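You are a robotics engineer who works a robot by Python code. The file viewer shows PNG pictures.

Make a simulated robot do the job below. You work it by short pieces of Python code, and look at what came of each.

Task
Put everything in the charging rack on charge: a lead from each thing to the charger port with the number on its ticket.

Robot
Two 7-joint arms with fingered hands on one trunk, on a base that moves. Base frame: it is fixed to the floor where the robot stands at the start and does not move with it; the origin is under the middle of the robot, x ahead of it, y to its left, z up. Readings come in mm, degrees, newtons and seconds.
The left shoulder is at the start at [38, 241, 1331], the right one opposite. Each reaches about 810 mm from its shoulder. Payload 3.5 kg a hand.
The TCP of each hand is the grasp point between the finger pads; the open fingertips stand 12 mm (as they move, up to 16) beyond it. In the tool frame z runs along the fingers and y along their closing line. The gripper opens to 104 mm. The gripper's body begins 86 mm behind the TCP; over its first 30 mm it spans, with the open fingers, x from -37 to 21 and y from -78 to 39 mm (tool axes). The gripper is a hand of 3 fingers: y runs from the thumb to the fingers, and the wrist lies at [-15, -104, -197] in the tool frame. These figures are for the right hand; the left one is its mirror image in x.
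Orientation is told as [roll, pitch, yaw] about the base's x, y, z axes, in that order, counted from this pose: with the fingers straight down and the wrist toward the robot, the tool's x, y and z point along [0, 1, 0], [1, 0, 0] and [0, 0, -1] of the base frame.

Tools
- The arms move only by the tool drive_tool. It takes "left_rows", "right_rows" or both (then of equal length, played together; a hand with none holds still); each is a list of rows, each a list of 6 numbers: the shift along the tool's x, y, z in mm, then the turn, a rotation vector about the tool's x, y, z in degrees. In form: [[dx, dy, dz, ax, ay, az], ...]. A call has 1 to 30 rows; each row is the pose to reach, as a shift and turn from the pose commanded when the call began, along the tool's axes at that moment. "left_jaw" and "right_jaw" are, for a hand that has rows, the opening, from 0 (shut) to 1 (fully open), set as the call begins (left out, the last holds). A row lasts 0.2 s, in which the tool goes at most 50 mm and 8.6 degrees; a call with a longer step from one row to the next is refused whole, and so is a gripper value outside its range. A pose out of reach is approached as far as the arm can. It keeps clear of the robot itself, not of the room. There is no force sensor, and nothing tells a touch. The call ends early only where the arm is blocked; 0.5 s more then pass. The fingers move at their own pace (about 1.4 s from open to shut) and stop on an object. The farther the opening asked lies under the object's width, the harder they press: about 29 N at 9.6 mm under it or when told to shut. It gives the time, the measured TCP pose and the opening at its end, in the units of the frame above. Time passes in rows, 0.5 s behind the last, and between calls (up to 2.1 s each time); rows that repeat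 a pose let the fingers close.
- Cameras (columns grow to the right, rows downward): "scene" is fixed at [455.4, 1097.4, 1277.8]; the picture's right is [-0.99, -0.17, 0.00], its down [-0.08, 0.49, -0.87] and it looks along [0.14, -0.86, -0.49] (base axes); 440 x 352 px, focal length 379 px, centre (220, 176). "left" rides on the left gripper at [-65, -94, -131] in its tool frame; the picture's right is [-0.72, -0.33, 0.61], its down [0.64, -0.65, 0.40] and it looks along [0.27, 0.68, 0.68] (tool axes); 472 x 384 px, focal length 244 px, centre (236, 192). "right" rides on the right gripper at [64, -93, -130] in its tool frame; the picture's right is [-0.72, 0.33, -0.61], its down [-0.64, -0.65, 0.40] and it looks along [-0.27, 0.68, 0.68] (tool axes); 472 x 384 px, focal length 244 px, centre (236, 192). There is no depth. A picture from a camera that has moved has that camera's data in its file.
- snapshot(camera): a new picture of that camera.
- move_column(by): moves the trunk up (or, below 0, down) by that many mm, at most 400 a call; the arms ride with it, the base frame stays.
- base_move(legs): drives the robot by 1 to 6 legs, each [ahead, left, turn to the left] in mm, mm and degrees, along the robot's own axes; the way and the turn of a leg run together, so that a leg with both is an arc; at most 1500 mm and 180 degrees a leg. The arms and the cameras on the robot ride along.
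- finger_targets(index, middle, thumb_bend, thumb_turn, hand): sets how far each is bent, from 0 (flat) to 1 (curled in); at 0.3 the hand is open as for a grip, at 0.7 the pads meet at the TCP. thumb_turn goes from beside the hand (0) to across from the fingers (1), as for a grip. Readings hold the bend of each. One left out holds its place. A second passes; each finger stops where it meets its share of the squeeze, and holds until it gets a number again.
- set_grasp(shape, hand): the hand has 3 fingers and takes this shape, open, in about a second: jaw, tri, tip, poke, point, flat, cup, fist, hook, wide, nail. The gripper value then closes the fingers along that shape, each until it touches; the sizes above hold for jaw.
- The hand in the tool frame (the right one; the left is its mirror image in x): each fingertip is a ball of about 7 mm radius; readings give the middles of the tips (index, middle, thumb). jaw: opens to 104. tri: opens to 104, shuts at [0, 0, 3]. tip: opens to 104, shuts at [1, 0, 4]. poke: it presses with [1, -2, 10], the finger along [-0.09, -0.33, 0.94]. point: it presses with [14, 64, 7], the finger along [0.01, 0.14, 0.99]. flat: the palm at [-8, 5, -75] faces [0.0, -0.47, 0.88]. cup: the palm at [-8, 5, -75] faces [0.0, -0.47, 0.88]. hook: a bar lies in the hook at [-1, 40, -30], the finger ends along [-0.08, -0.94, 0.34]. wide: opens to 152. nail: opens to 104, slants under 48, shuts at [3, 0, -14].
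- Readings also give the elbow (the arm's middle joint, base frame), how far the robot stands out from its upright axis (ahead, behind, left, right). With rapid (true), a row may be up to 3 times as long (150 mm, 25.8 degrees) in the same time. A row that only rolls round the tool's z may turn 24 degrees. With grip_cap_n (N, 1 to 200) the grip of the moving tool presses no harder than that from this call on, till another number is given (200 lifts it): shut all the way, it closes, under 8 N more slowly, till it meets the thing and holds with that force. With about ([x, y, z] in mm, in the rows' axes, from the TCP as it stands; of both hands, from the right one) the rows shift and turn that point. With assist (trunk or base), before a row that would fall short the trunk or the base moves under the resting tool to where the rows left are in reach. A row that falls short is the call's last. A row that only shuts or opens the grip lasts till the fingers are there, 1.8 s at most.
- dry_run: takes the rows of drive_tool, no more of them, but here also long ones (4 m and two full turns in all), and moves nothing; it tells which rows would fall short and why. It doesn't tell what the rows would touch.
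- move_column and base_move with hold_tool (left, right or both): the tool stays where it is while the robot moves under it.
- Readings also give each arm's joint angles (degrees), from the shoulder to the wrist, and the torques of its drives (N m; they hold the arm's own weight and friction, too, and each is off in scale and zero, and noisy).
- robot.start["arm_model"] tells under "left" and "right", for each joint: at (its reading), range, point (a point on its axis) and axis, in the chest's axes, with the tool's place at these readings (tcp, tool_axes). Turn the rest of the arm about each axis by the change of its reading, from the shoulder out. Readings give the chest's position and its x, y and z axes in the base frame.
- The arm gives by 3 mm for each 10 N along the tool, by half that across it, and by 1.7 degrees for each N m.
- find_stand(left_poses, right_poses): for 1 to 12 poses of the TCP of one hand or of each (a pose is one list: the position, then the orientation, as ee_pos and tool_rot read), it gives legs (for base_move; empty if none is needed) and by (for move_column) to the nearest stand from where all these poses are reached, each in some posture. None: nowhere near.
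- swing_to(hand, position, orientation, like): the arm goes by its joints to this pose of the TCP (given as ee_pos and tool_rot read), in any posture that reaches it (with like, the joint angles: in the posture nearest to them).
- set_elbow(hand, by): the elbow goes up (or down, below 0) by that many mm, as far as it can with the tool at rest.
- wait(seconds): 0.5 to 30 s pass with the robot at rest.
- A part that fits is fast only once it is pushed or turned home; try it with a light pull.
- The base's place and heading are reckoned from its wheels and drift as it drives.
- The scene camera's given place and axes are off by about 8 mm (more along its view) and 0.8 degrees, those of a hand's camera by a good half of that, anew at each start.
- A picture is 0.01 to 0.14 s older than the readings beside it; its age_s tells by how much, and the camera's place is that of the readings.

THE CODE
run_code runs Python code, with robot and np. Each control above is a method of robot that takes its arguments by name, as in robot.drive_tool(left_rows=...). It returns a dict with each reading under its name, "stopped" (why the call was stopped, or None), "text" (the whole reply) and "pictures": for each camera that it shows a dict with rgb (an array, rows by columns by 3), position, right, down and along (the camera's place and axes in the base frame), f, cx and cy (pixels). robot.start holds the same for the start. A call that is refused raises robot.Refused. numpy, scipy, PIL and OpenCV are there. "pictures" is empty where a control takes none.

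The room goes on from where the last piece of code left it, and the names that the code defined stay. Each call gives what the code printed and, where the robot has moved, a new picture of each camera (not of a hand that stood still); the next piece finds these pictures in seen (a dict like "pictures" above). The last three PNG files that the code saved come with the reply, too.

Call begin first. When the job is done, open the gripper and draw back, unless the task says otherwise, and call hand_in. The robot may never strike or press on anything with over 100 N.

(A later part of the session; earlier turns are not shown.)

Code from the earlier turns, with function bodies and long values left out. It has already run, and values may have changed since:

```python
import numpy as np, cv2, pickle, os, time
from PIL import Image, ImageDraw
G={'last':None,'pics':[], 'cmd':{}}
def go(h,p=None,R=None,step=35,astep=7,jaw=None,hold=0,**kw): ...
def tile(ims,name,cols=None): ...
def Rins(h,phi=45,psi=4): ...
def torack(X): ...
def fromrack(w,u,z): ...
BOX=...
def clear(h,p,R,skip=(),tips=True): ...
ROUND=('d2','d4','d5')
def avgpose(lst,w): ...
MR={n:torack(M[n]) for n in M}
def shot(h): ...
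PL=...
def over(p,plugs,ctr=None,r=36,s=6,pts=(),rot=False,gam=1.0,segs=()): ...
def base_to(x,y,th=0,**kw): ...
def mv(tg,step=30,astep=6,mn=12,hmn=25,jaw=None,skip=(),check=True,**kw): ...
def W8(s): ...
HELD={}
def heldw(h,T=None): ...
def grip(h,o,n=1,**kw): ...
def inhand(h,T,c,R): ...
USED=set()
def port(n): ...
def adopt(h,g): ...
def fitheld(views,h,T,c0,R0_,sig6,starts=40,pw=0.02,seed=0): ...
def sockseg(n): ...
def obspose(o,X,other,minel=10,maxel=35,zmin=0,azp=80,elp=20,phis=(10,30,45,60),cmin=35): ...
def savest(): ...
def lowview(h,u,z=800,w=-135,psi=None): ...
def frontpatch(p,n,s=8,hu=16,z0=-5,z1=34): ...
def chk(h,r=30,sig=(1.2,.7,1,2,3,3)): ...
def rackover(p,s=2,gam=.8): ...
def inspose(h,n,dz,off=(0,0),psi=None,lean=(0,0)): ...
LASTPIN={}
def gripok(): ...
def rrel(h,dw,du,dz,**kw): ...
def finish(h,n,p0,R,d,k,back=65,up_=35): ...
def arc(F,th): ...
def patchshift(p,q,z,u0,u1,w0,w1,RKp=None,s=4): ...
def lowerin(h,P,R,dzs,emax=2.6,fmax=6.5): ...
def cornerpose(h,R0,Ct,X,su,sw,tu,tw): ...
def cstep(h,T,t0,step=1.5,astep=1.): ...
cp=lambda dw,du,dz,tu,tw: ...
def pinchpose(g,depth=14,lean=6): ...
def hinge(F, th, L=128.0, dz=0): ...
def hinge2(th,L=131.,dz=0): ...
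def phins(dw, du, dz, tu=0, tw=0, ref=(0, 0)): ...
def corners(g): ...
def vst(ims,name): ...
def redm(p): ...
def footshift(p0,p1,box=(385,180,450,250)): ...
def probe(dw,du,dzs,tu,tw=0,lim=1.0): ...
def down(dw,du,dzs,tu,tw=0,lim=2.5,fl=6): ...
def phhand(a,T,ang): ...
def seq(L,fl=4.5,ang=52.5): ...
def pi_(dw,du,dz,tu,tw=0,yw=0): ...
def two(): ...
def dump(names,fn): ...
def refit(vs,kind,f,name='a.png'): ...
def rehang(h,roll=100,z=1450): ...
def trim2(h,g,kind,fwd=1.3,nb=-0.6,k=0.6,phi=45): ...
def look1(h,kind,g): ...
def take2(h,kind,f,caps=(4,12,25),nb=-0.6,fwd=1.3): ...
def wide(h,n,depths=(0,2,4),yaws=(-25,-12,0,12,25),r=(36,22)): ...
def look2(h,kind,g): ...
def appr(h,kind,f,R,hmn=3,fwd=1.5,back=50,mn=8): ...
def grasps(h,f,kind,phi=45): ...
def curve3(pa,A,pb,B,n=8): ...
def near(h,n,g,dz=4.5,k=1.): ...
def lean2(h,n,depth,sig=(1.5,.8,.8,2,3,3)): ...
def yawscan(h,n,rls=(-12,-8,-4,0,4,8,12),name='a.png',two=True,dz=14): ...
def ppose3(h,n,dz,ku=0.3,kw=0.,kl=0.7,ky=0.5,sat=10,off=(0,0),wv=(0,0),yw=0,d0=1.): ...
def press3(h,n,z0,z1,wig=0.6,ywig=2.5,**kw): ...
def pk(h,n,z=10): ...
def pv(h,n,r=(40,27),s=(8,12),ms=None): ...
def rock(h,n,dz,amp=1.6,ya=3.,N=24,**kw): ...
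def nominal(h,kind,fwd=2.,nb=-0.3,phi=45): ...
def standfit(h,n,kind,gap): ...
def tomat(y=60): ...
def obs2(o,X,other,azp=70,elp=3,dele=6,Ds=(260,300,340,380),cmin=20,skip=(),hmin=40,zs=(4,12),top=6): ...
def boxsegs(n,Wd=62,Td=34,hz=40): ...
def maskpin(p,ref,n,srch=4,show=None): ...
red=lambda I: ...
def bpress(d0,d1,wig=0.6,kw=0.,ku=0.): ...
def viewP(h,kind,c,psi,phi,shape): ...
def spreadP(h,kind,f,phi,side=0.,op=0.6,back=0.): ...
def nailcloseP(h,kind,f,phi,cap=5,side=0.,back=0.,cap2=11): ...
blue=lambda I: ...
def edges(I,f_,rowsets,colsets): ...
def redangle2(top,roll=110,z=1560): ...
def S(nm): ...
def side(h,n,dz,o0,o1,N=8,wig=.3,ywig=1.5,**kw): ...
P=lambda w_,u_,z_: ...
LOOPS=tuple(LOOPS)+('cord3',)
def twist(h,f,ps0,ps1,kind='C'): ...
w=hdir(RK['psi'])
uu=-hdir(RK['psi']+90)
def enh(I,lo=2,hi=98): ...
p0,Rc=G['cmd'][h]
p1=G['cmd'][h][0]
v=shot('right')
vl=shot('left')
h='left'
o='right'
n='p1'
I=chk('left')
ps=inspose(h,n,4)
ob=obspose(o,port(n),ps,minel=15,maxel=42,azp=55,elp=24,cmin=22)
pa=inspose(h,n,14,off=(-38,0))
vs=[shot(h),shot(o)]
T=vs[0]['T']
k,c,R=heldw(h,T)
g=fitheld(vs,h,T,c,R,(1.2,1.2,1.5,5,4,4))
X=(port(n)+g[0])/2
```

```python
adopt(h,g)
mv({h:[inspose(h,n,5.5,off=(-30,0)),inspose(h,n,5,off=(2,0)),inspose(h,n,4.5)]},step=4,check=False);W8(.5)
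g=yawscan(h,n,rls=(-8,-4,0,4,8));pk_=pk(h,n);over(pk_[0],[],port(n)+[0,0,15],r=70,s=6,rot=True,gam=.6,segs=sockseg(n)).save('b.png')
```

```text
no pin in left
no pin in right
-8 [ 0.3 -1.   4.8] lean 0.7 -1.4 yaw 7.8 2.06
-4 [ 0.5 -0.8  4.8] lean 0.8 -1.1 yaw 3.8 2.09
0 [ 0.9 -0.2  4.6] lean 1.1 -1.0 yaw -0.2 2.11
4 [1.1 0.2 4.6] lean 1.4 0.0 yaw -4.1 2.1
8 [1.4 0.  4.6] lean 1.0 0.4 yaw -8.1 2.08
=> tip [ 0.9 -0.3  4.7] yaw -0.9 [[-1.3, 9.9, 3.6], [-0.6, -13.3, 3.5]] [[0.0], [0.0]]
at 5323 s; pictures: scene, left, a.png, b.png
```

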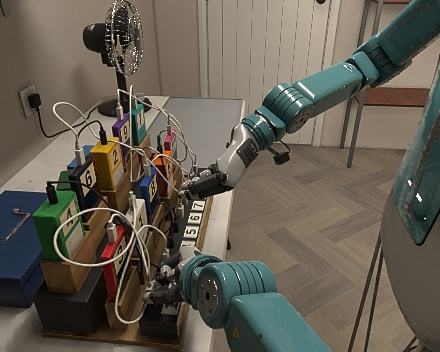

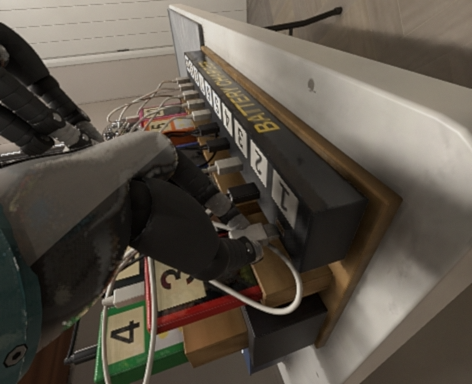

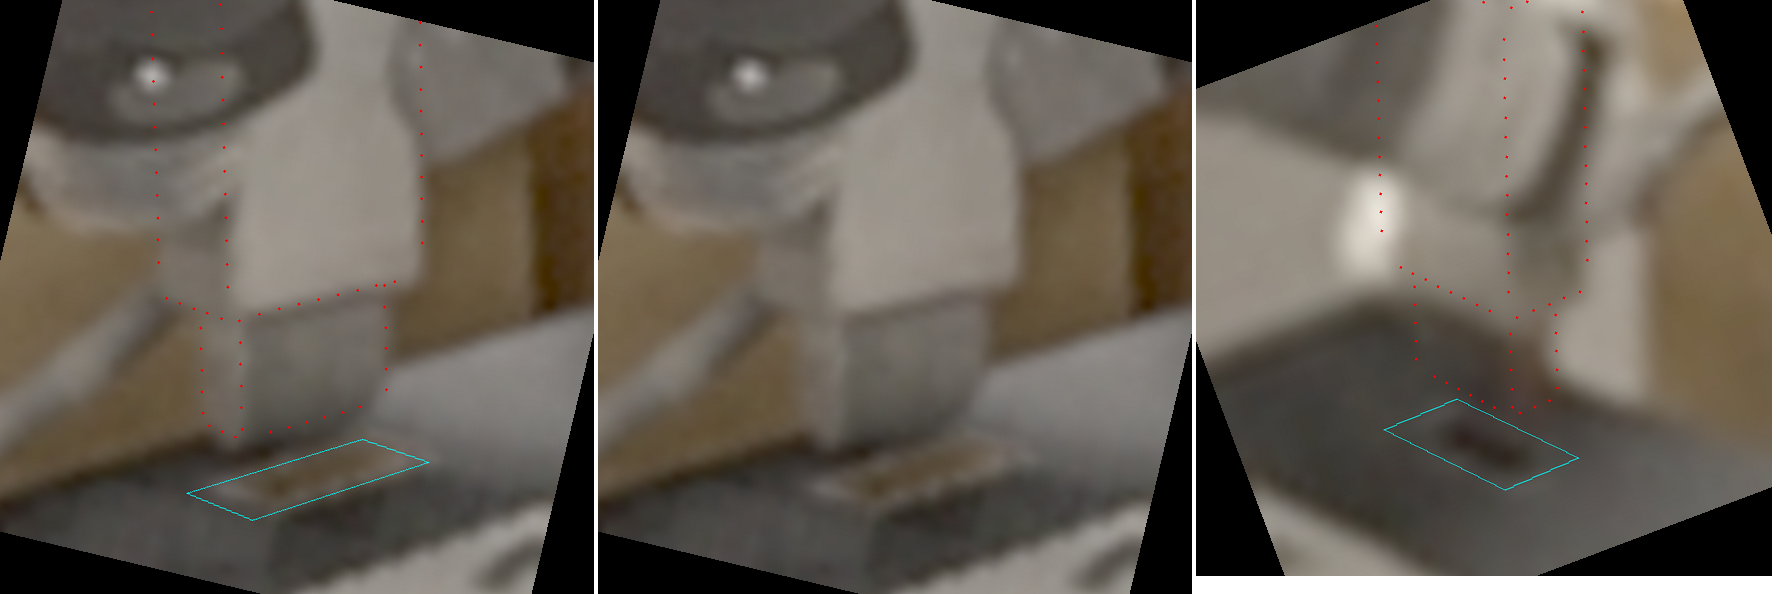

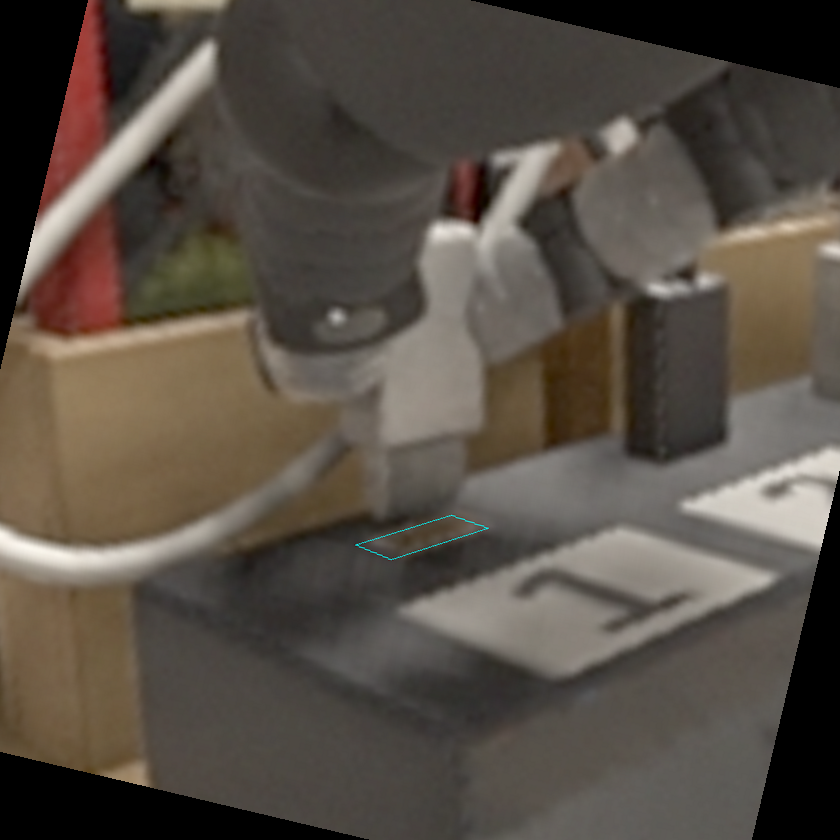

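```python
Lc=PL['A']['L']/2+PL['A']['tl'];k,c,R=heldw(h,G['cmd'][h]);Rn=avgpose([(c,R),(g[0],g[1])],[.3,.7])[1]
tip=fromrack(MR[n][0]+1.2,MR[n][1]-1.15,MR[n][2]+4.5);adopt(h,(tip-Lc*Rn[:,0],Rn))
go(h,*inspose(h,n,2.5),step=1.5);W8(.5);vs=pv(h,n,r=(24,16),s=(13,20))
```

```text
at 5324 s; pictures: scene, a.png
```

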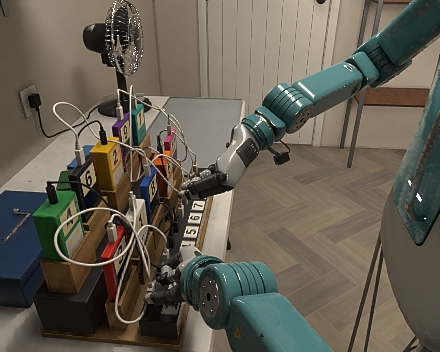

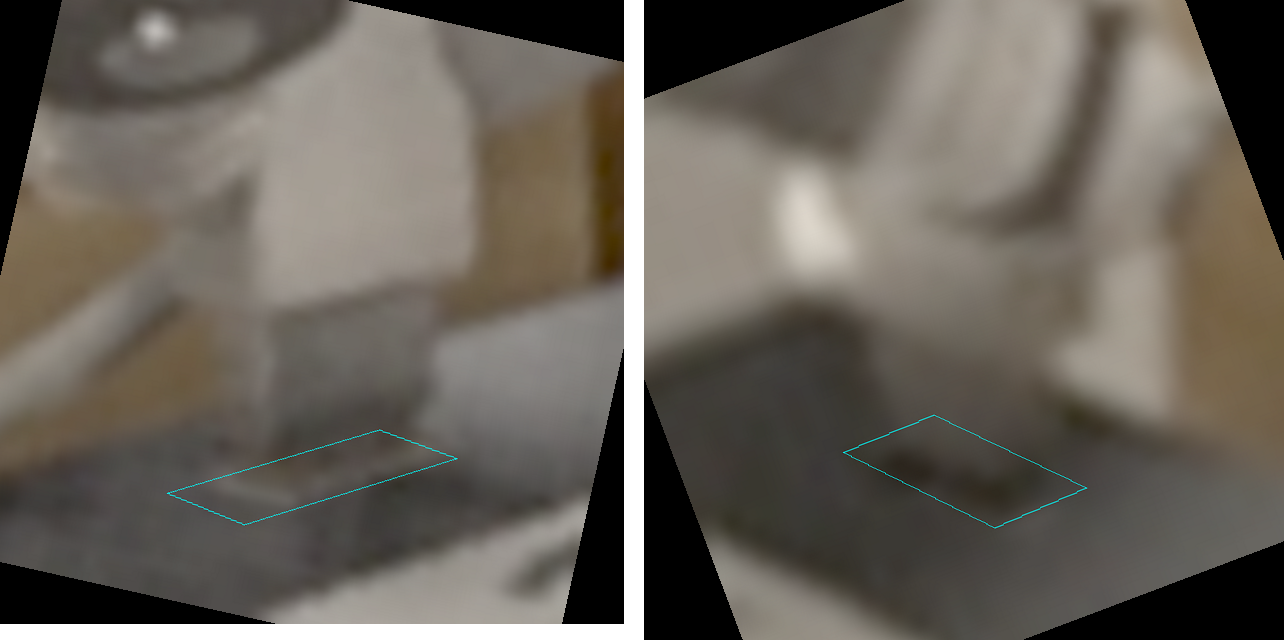

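```python
press3(h,n,1.5,-4,ywig=2.5,wig=0.7,ku=.1,kl=.3,ky=.1,sat=9,d0=2.)
vs=pv(h,n,r=(30,20),s=(10,15))
```

```text
dz -4 err [-1.6  0.   1.8] F [-1.  1.  5.] [[-1.3, 9.9, 3.6], [1.3, -14.1, 2.8]]
at 5328 s; pictures: scene, left, a.png
```

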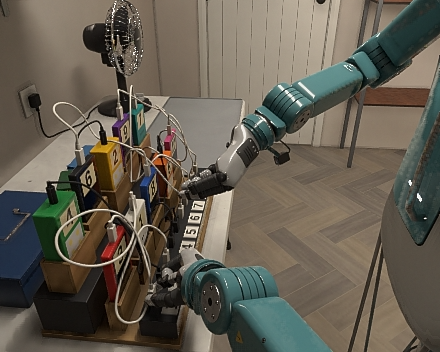

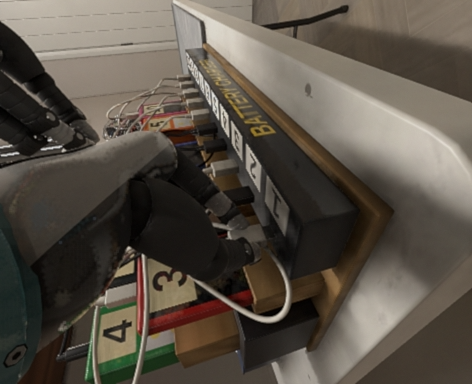

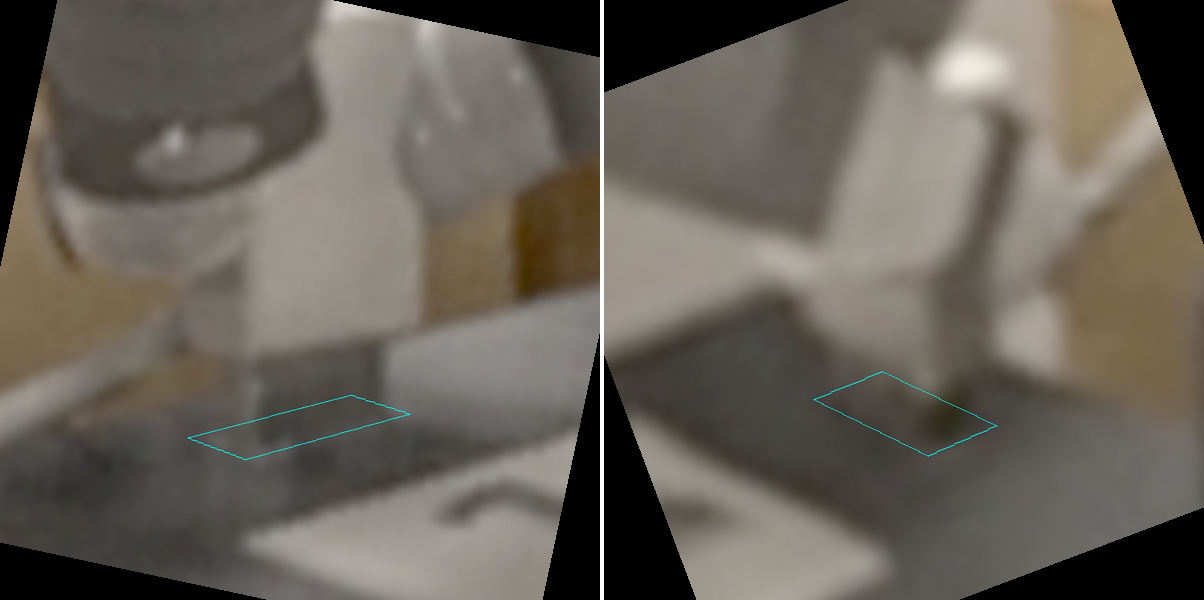

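```python
kw_=dict(ku=0.22,kl=0.45,ky=0.25,sat=11,d0=2.)
rock(h,n,-6.5,amp=1.2,ya=2.5,N=16,**kw_);press3(h,n,-6.5,-11,**kw_)
vs=pv(h,n,r=(30,20),s=(10,15))
```

```text
rock -6.5 err [-1.  -0.2  1.5] F [ 0. -1.  5.] [[-1.3, 9.9, 3.6], [1.3, -13.1, 3.1]]
dz -11 err [ 0.1 -1.6  3.9] F [-0. -2. 10.] [[-1.0, 9.7, 4.9], [3.5, -12.6, 1.7]]
at 5334 s; pictures: scene, left, a.png
```

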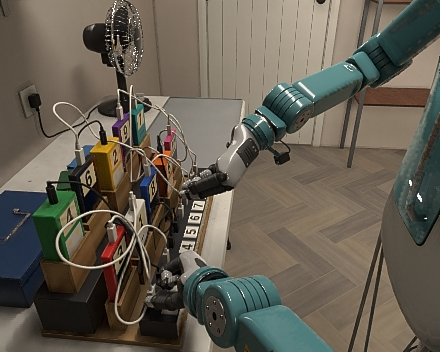

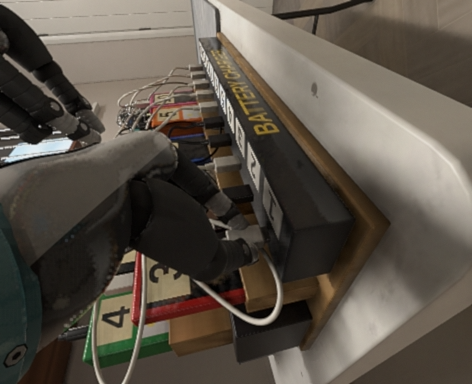

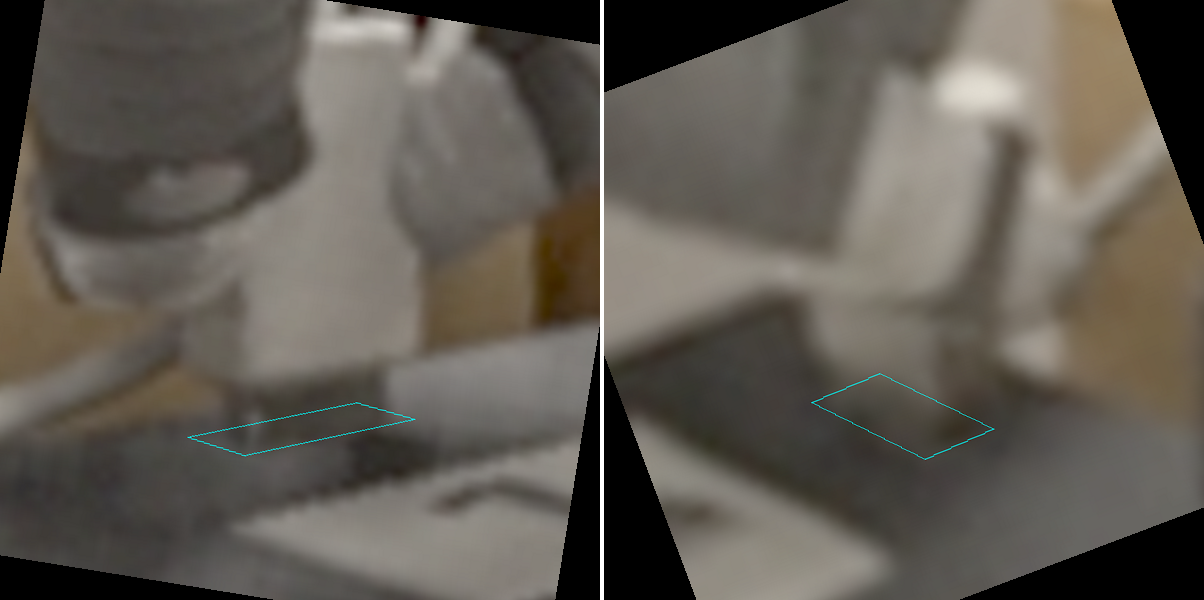

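```python
kw_=dict(ku=0.3,kl=0.5,ky=0.25,sat=14,d0=2.)
press3(h,n,-11,-16,**kw_)
vs=pv(h,n,r=(30,20),s=(10,15))
```

```text
dz -16 err [ 0.1 -2.8  5.7] F [ 0. -3. 11.] [[-1.0, 9.7, 4.9], [3.2, -11.4, 1.8]]
at 5338 s; pictures: scene, left, a.png
```

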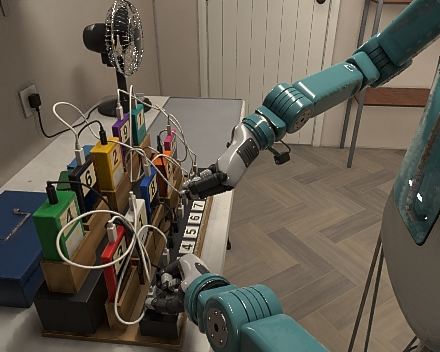

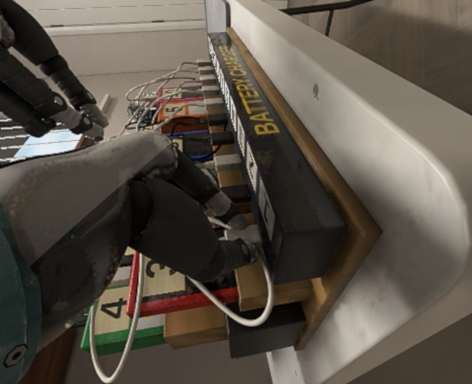

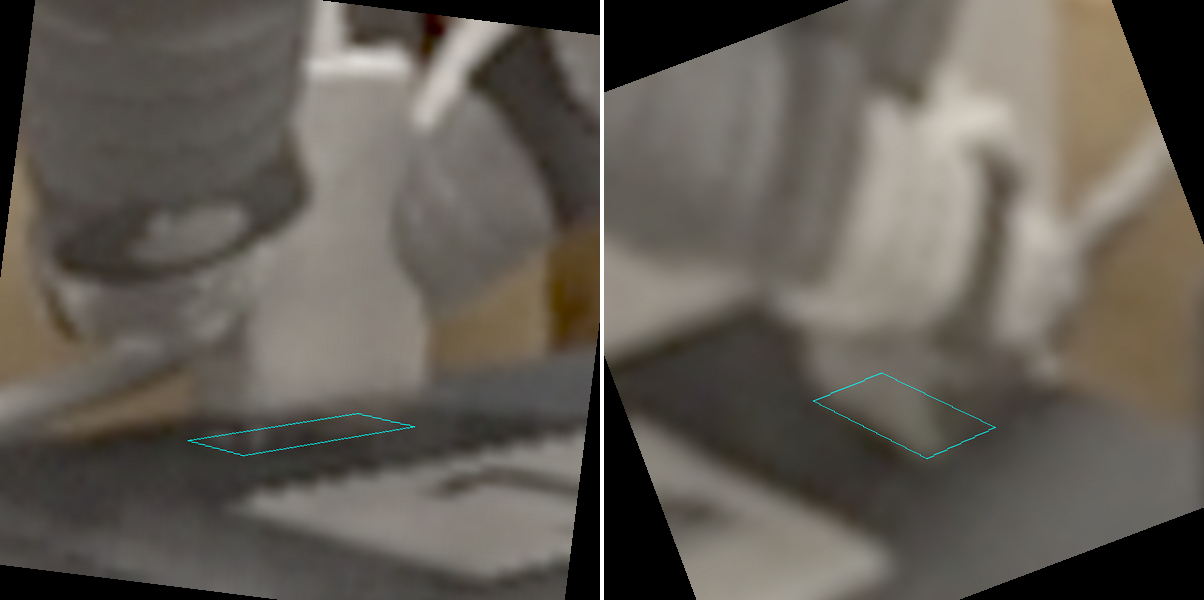

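```python
kw_=dict(ku=0.27,kl=0.5,ky=0.25,sat=14,d0=2.)
press3(h,n,-16,-20.5,**kw_)
vs=pv(h,n,r=(30,20),s=(10,15))
```

```text
dz -20.5 err [-1.3 -2.3  7.6] F [-3. -1. 14.] [[-1.0, 9.7, 4.9], [5.0, -11.2, 2.1]]
at 5341 s; pictures: scene, left, a.png
```

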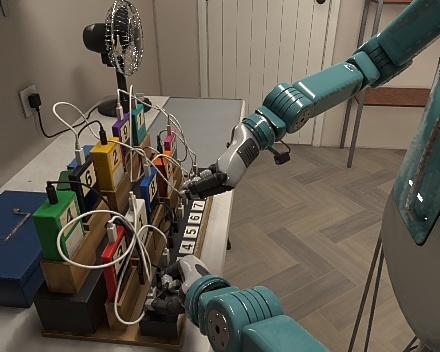

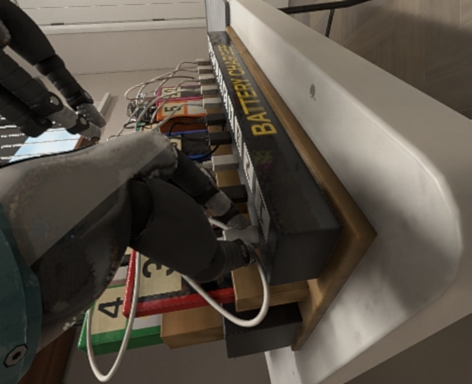

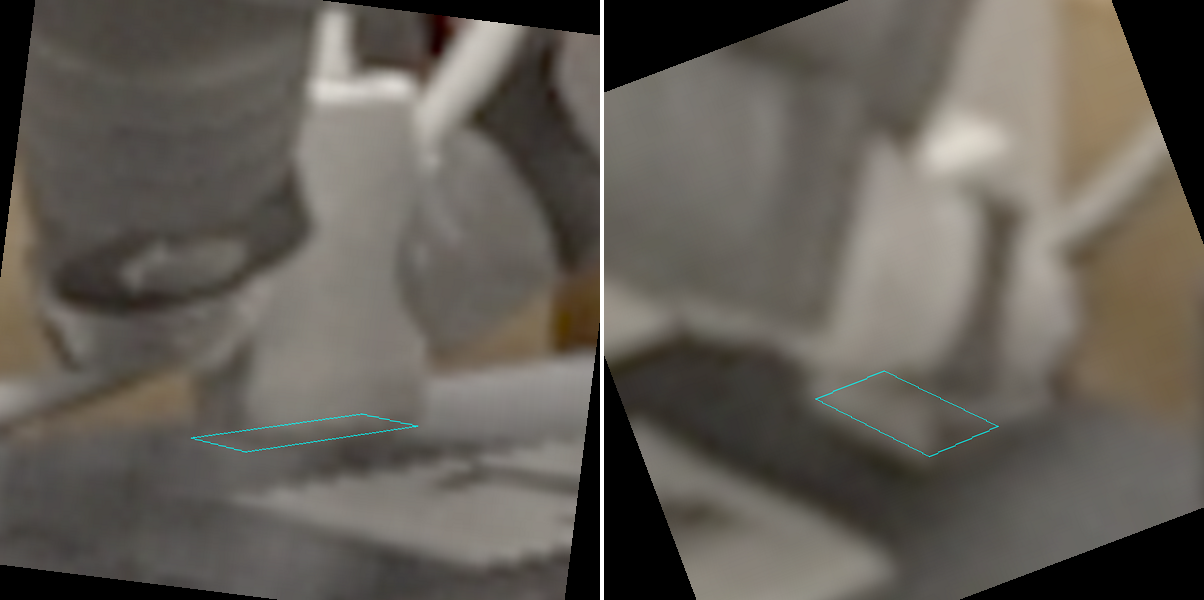

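```python
press3(h,n,-20.5,-22,wig=.3,ywig=1.5,**kw_)
p0,Rc=G['cmd'][h];Is=finish(h,n,p0+2*uu,Rc,-8.5,'A',back=60,up_=35);tile(Is,'a.png')
vs=[shot('left'),shot('right')]
rackover(vs[0],2,.7).save('b.png');rackover(vs[1],2,.7).save('c.png')
open('/workdir/notes.txt','a').write('\nt~5350: lead 1 done (d1,p1). All 10 done; final verification next.\n')
```

```text
dz -22 err [-1.6 -3.3  7.5] F [-6.  0. 19.] [[-1.0, 9.7, 4.9], [5.0, -11.2, 2.1]]
unloaded [-0.8 -1.3  0.5]
p1 seat offset (w,u,z) [-0.6  0.9  0.7] 2.78
at 5348 s; pictures: scene, left, a.png, b.png, c.png
```

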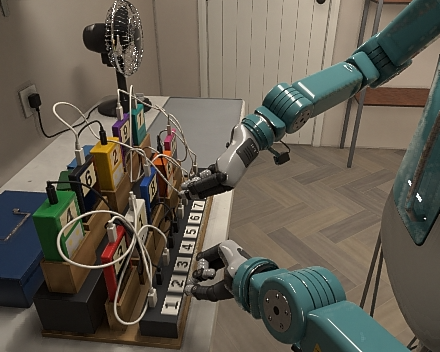

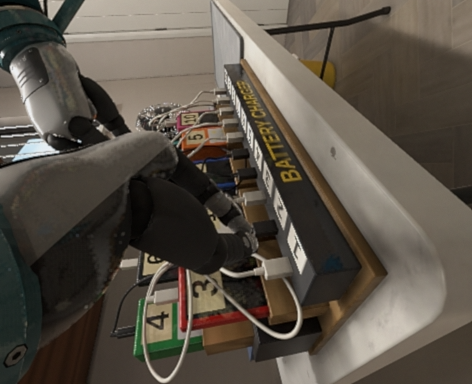

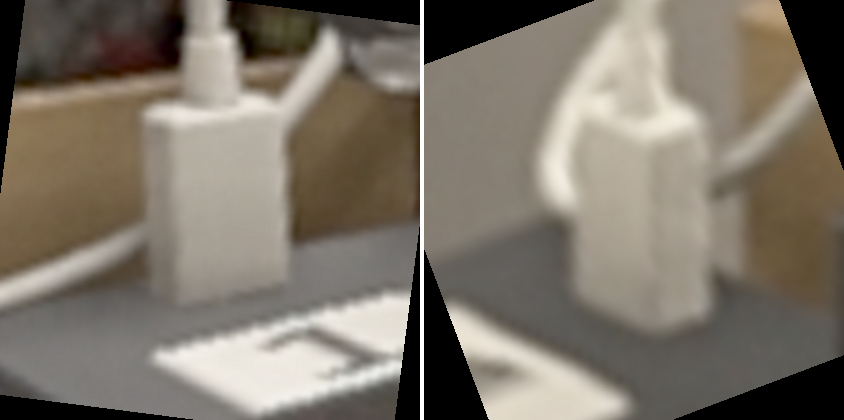

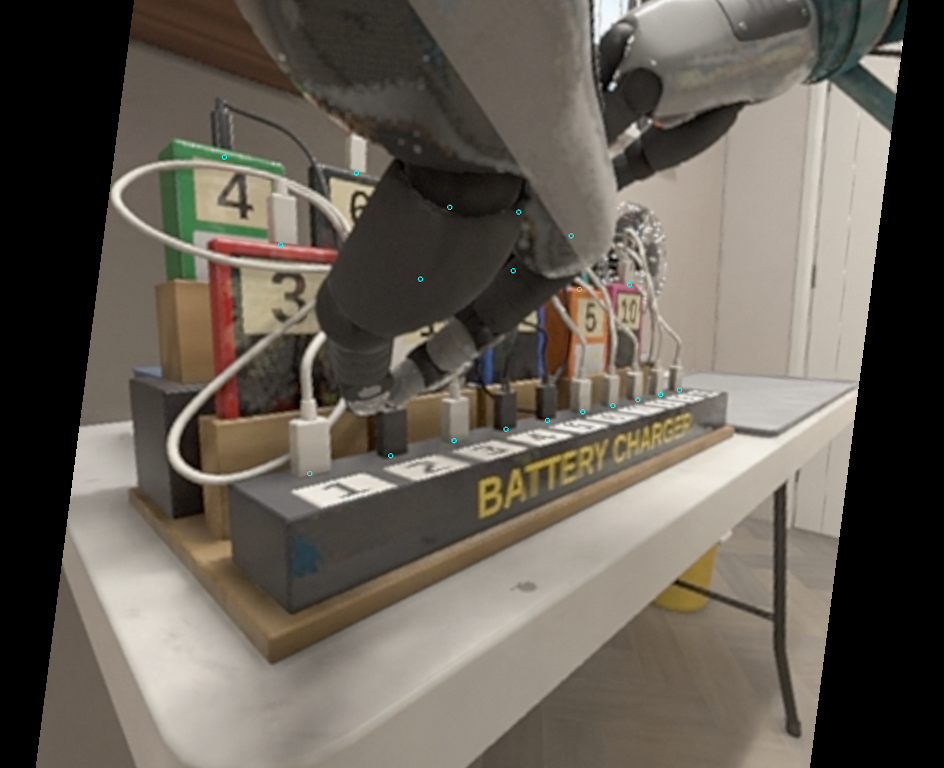

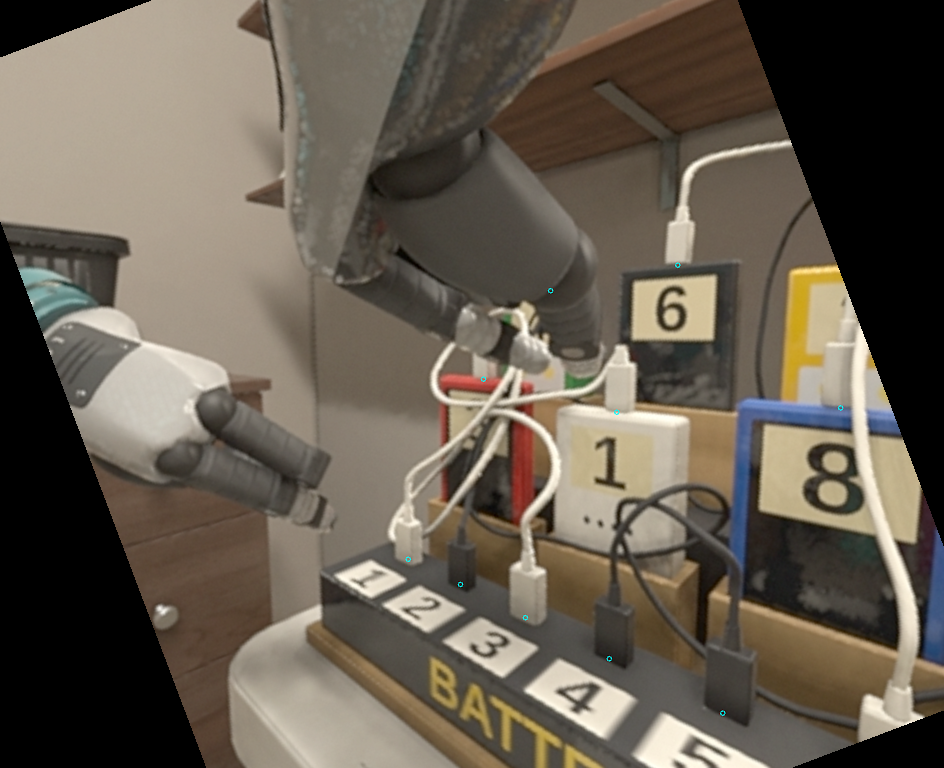

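```python
BOX['p1']=([-5,-9,790],[5,9,826])
mv({'right':[(G['cmd']['right'][0]-40*w+60*uu+[0,0,60],None),(fromrack(-70,380,1090),Rins('right',45,0))]},step=20,mn=8,skip=LOOPS)
base_to(60,720,hold_tool='both')
V={}
p_,R_=lowview('left',40,z=800,w=-232);print(torack(p_),clear('left',p_,R_))
mv({'left':(p_,R_)},step=14,mn=12);W8(.5);V[40]=shot('left')
v=V[40];rackover(v,2,.7).save('b.png')
tile([frontpatch(v,'p%d'%i) for i in range(1,6)],'a.png')
```

```text
[-56.19  40.68 840.86] (35.9, 'cord3', 11)
at 5358 s; pictures: scene, right, left, b.png, a.png
```

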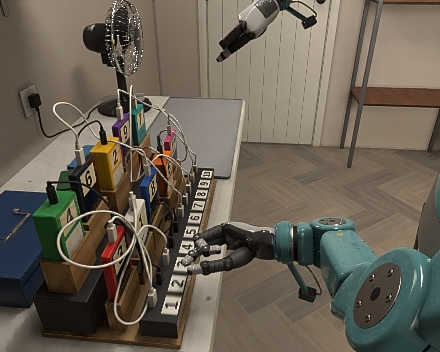

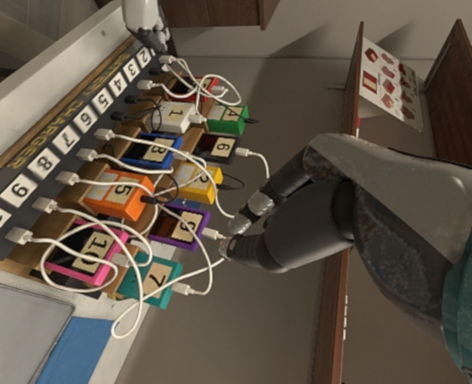

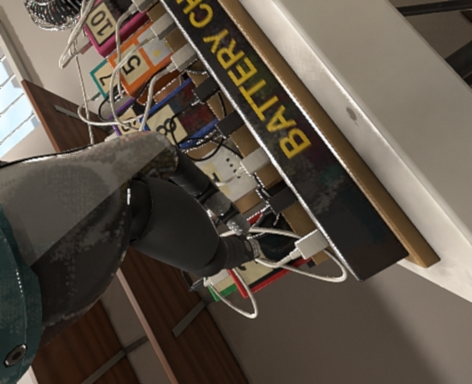

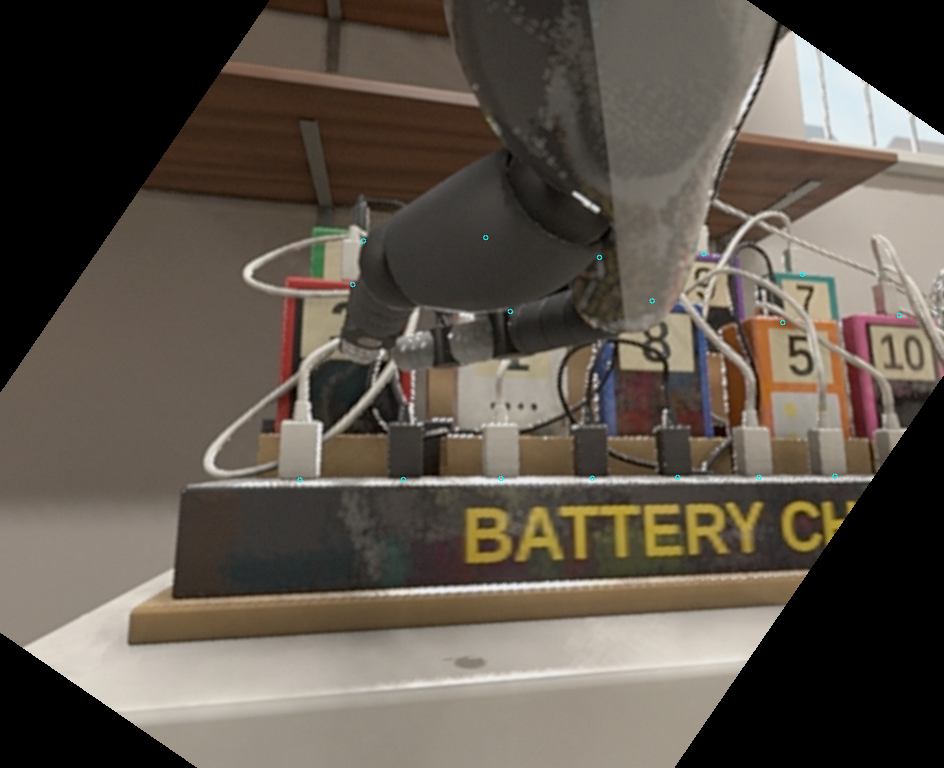

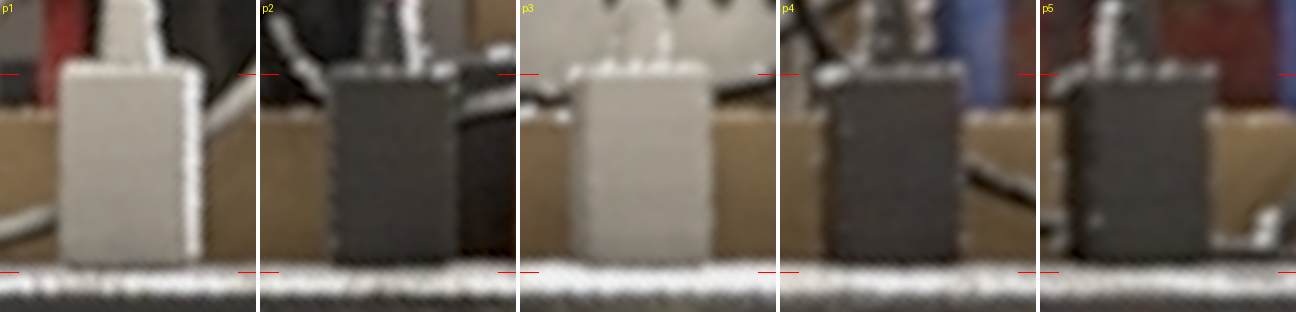

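```python
rrel('left',-15,0,0,step=10);base_to(100,480)
p_,R_=lowview('left',290,z=800,w=-240);print(torack(G['cmd']['left'][0]),torack(p_),clear('left',p_,R_))
mv({'left':(p_,R_)},step=14,mn=12);W8(.5);V[290]=shot('left')
v=V[290];rackover(v,2,.7).save('b.png')
tile([frontpatch(v,'p%d'%i) for i in range(5,11)],'a.png')
```

```text
[-84.18 286.76 840.89] [-64.19 290.68 840.86] (6.1, 'loop5', 11)
Traceback (most recent call last):
  File "code765", line 3, in <module>
    mv({'left':(p_,R_)},step=14,mn=12);W8(.5);V[290]=shot('left')
    ~~^^^^^^^^^^^^^^^^^^^^^^^^^^^^^^^^
Exception: clearance left (6.1, 'loop5', 11)
at 5361 s; pictures: scene, right, left
```

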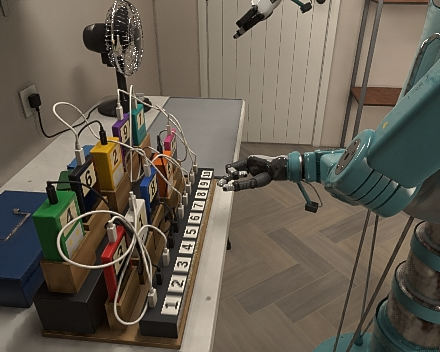

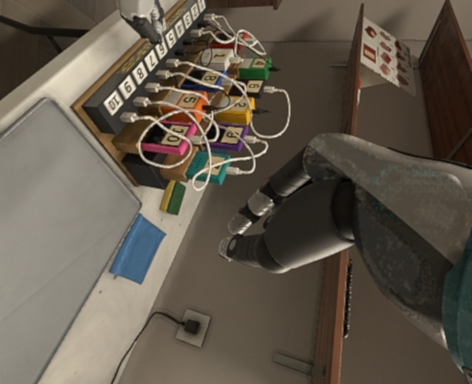

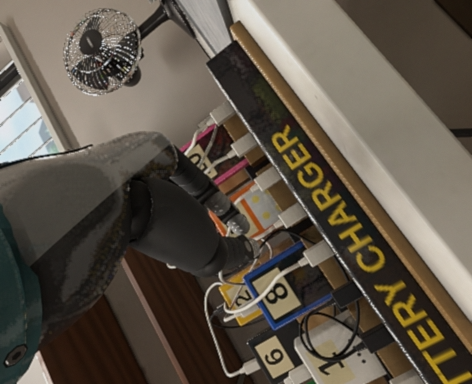

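```python
v=V[290]=shot('left');rackover(v,3,.7).crop((0,400,1416,1152)).save('b.png')
tile([frontpatch(v,'p%d'%i) for i in range(4,11)],'a.png')
```

```text
at 5361 s; pictures: b.png, a.png
```

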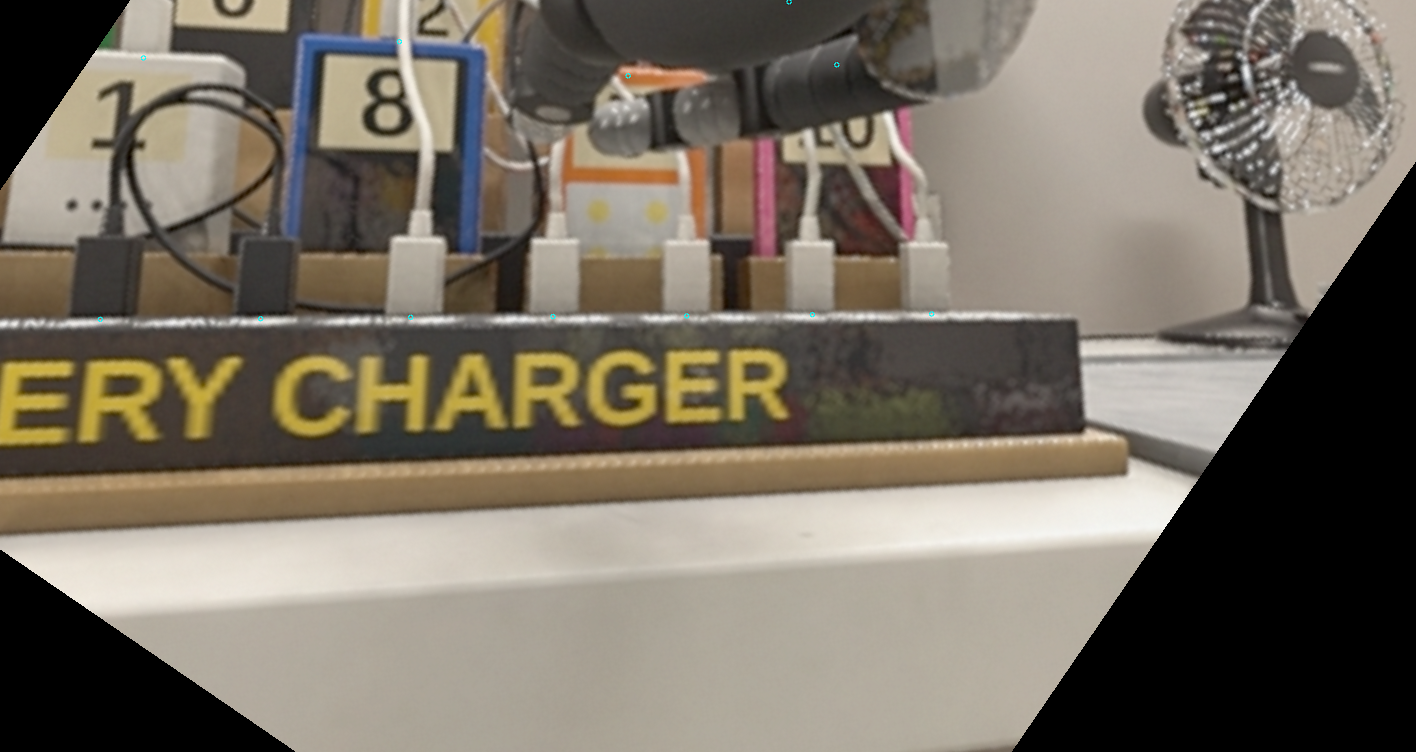

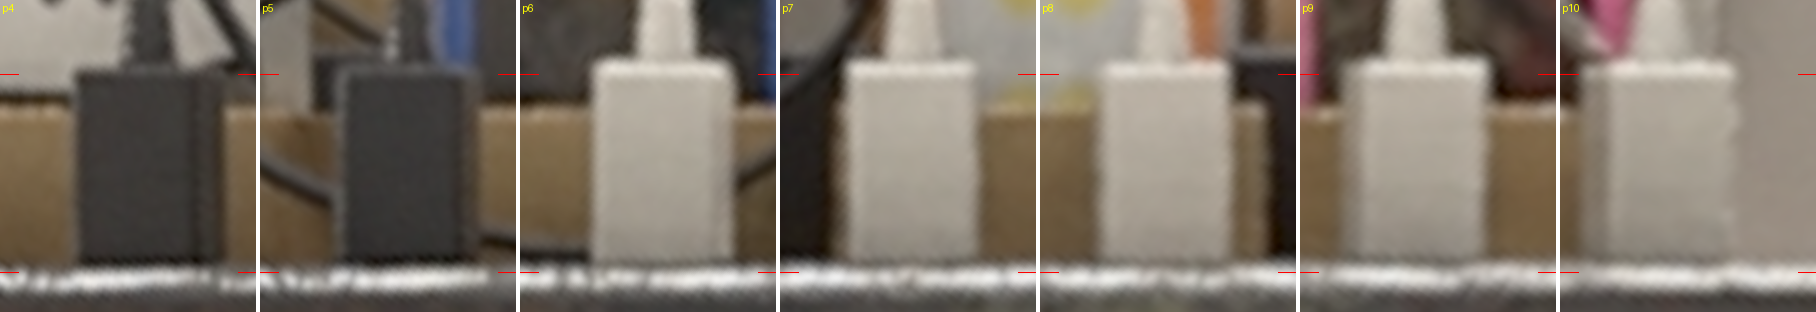

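```python
print({k_:np.round(v_,1).tolist() for k_,v_ in MR.items() if k_[0]=='d'},ROUND)
def devtile(v,ns,name,r=20,s=9):
    Is=[]
    for n_ in ns:
        I=over(v,[],port(n_)+[0,0,12],r=r,s=s,rot=True,gam=.65);ImageDraw.Draw(I).text((4,4),n_,fill=(255,255,0));Is.append(I)
    tile(Is,name)
p_,R_=lowview('left',285,z=903,w=-262);print(torack(p_),clear('left',p_,R_))
mv({'left':(p_,R_)},step=14,mn=10);W8(.5);v=V['f2']=shot('left');devtile(v,['d1','d8','d5','d10'],'a.png')
p_,R_=lowview('left',285,z=975,w=-250);print(torack(p_),clear('left',p_,R_))
mv({'left':(p_,R_)},step=14,mn=10);W8(.5);v=V['b2']=shot('left');devtile(v,['d6','d2','d9','d7'],'b.png',r=15,s=12)
rackover(v,3,.7).crop((0,400,1416,1152)).save('c.png')
```

```text
{'d1': [54.0, 110.8, 889.9], 'd2': [130.9, 206.6, 965.0], 'd3': [54.0, 14.8, 902.0], 'd4': [130.9, 14.8, 965.0], 'd5': [54.0, 302.6, 892.0], 'd6': [130.9, 110.7, 974.9], 'd7': [131.0, 398.7, 962.9], 'd8': [54.0, 206.7, 902.0], 'd9': [131.0, 302.6, 975.0], 'd10': [54.0, 398.7, 902.0]} ('d2', 'd4', 'd5')
[-86.19 285.68 943.86] (69.0, 'loop8', 11)
[ -74.19  285.68 1015.86] (79.3, 'loop10', 1)
at 5366 s; pictures: scene, left, a.png, b.png, c.png
```

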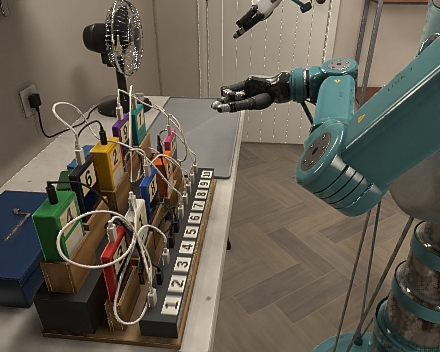

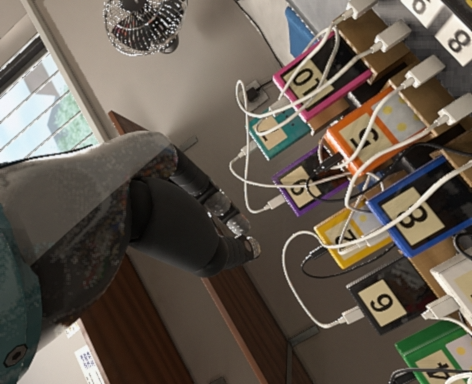

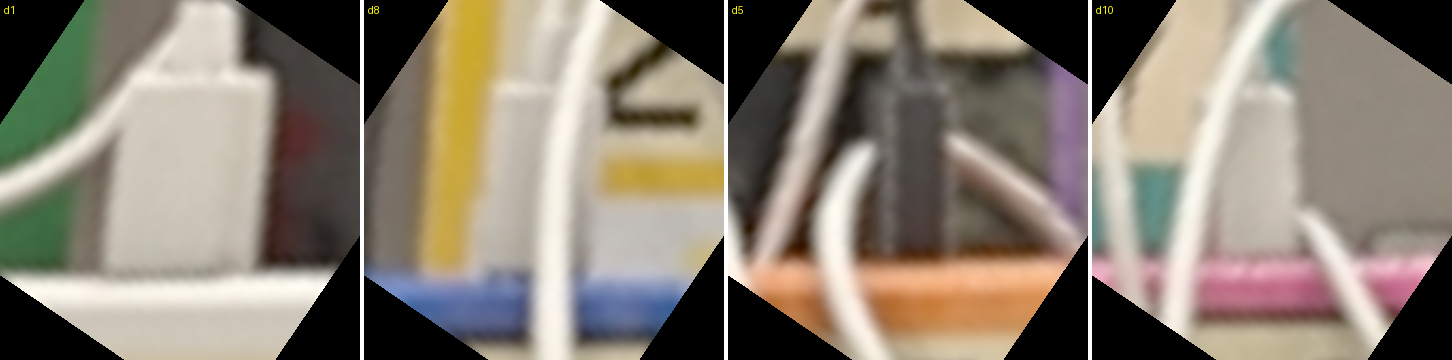

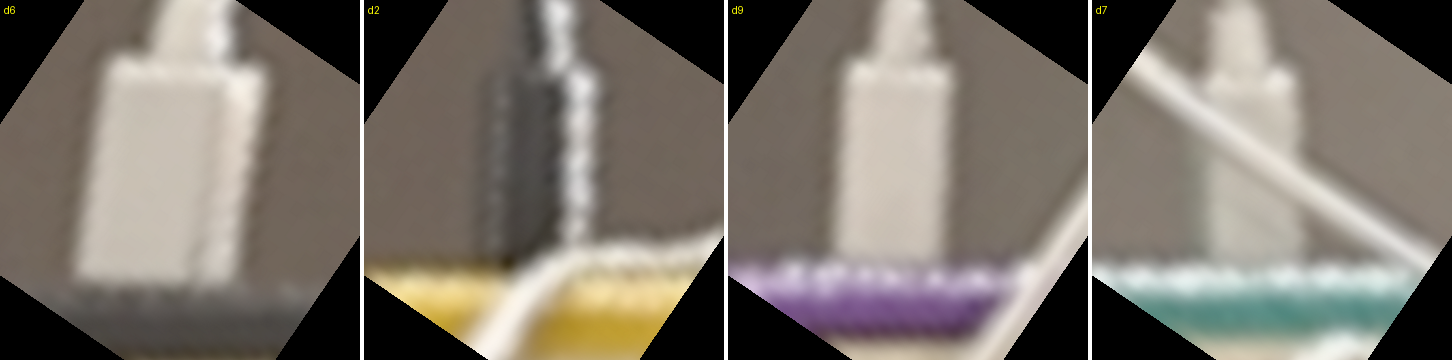

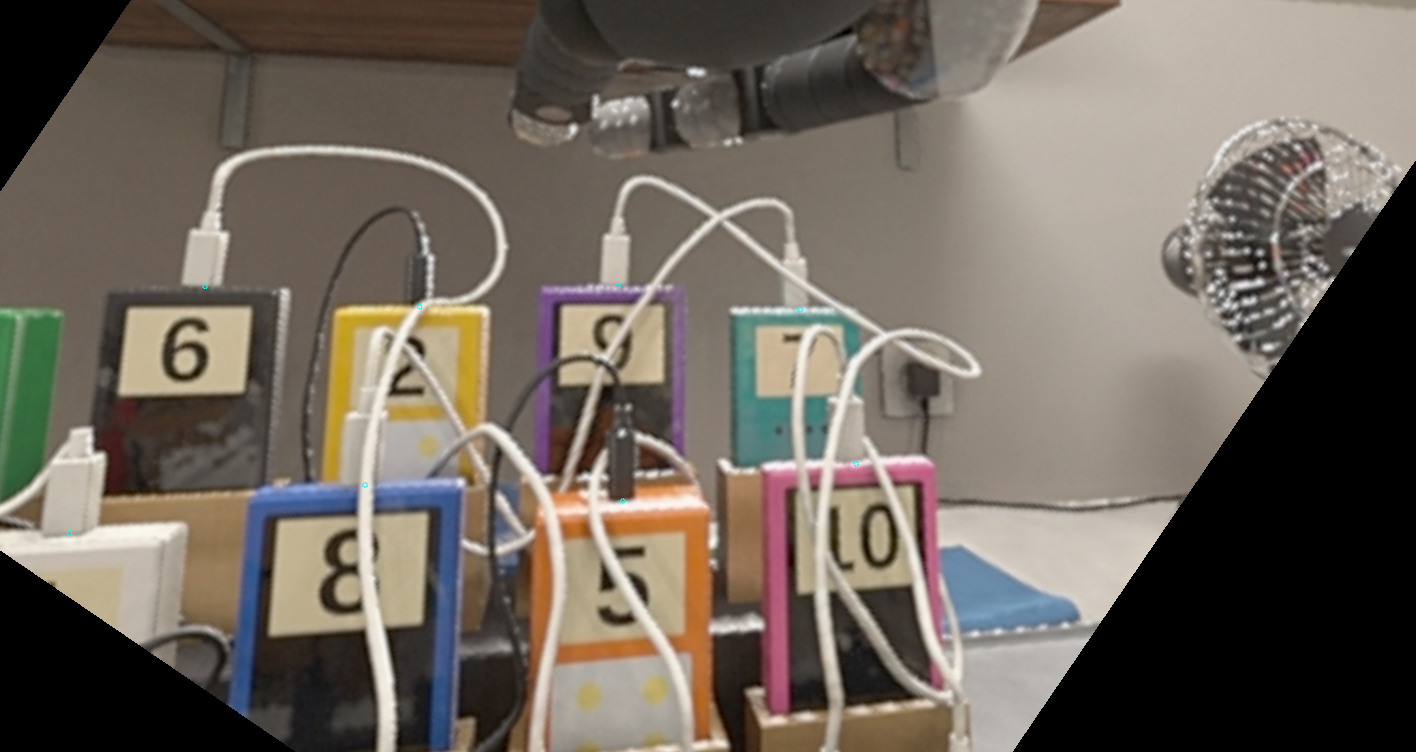

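```python
rrel('left',-20,0,0,step=10);base_to(70,560);base_to(70,690)
BOX['cord1']=([0,-75,820],[125,110,975])
p_,R_=lowview('left',75,z=975,w=-185);print(torack(G['cmd']['left'][0]),torack(p_),clear('left',p_,R_))
mv({'left':(p_,R_)},step=14,mn=10);W8(.5)
va=[shot('left') for _ in range(4)];v=dict(va[0]);v['rgb']=np.mean([q['rgb'].astype(float) for q in va],0).astype(np.uint8);V['b1']=v
devtile(v,['d4','d6','d2'],'b.png',r=18,s=14)
rackover(v,3,.7).crop((0,400,1416,1152)).save('c.png')
```

```text
[ -77.86   72.02 1015.59] [  -9.19   75.68 1015.86] (31.3, 'cord1', 11)
at 5372 s; pictures: scene, right, left, b.png, c.png
```

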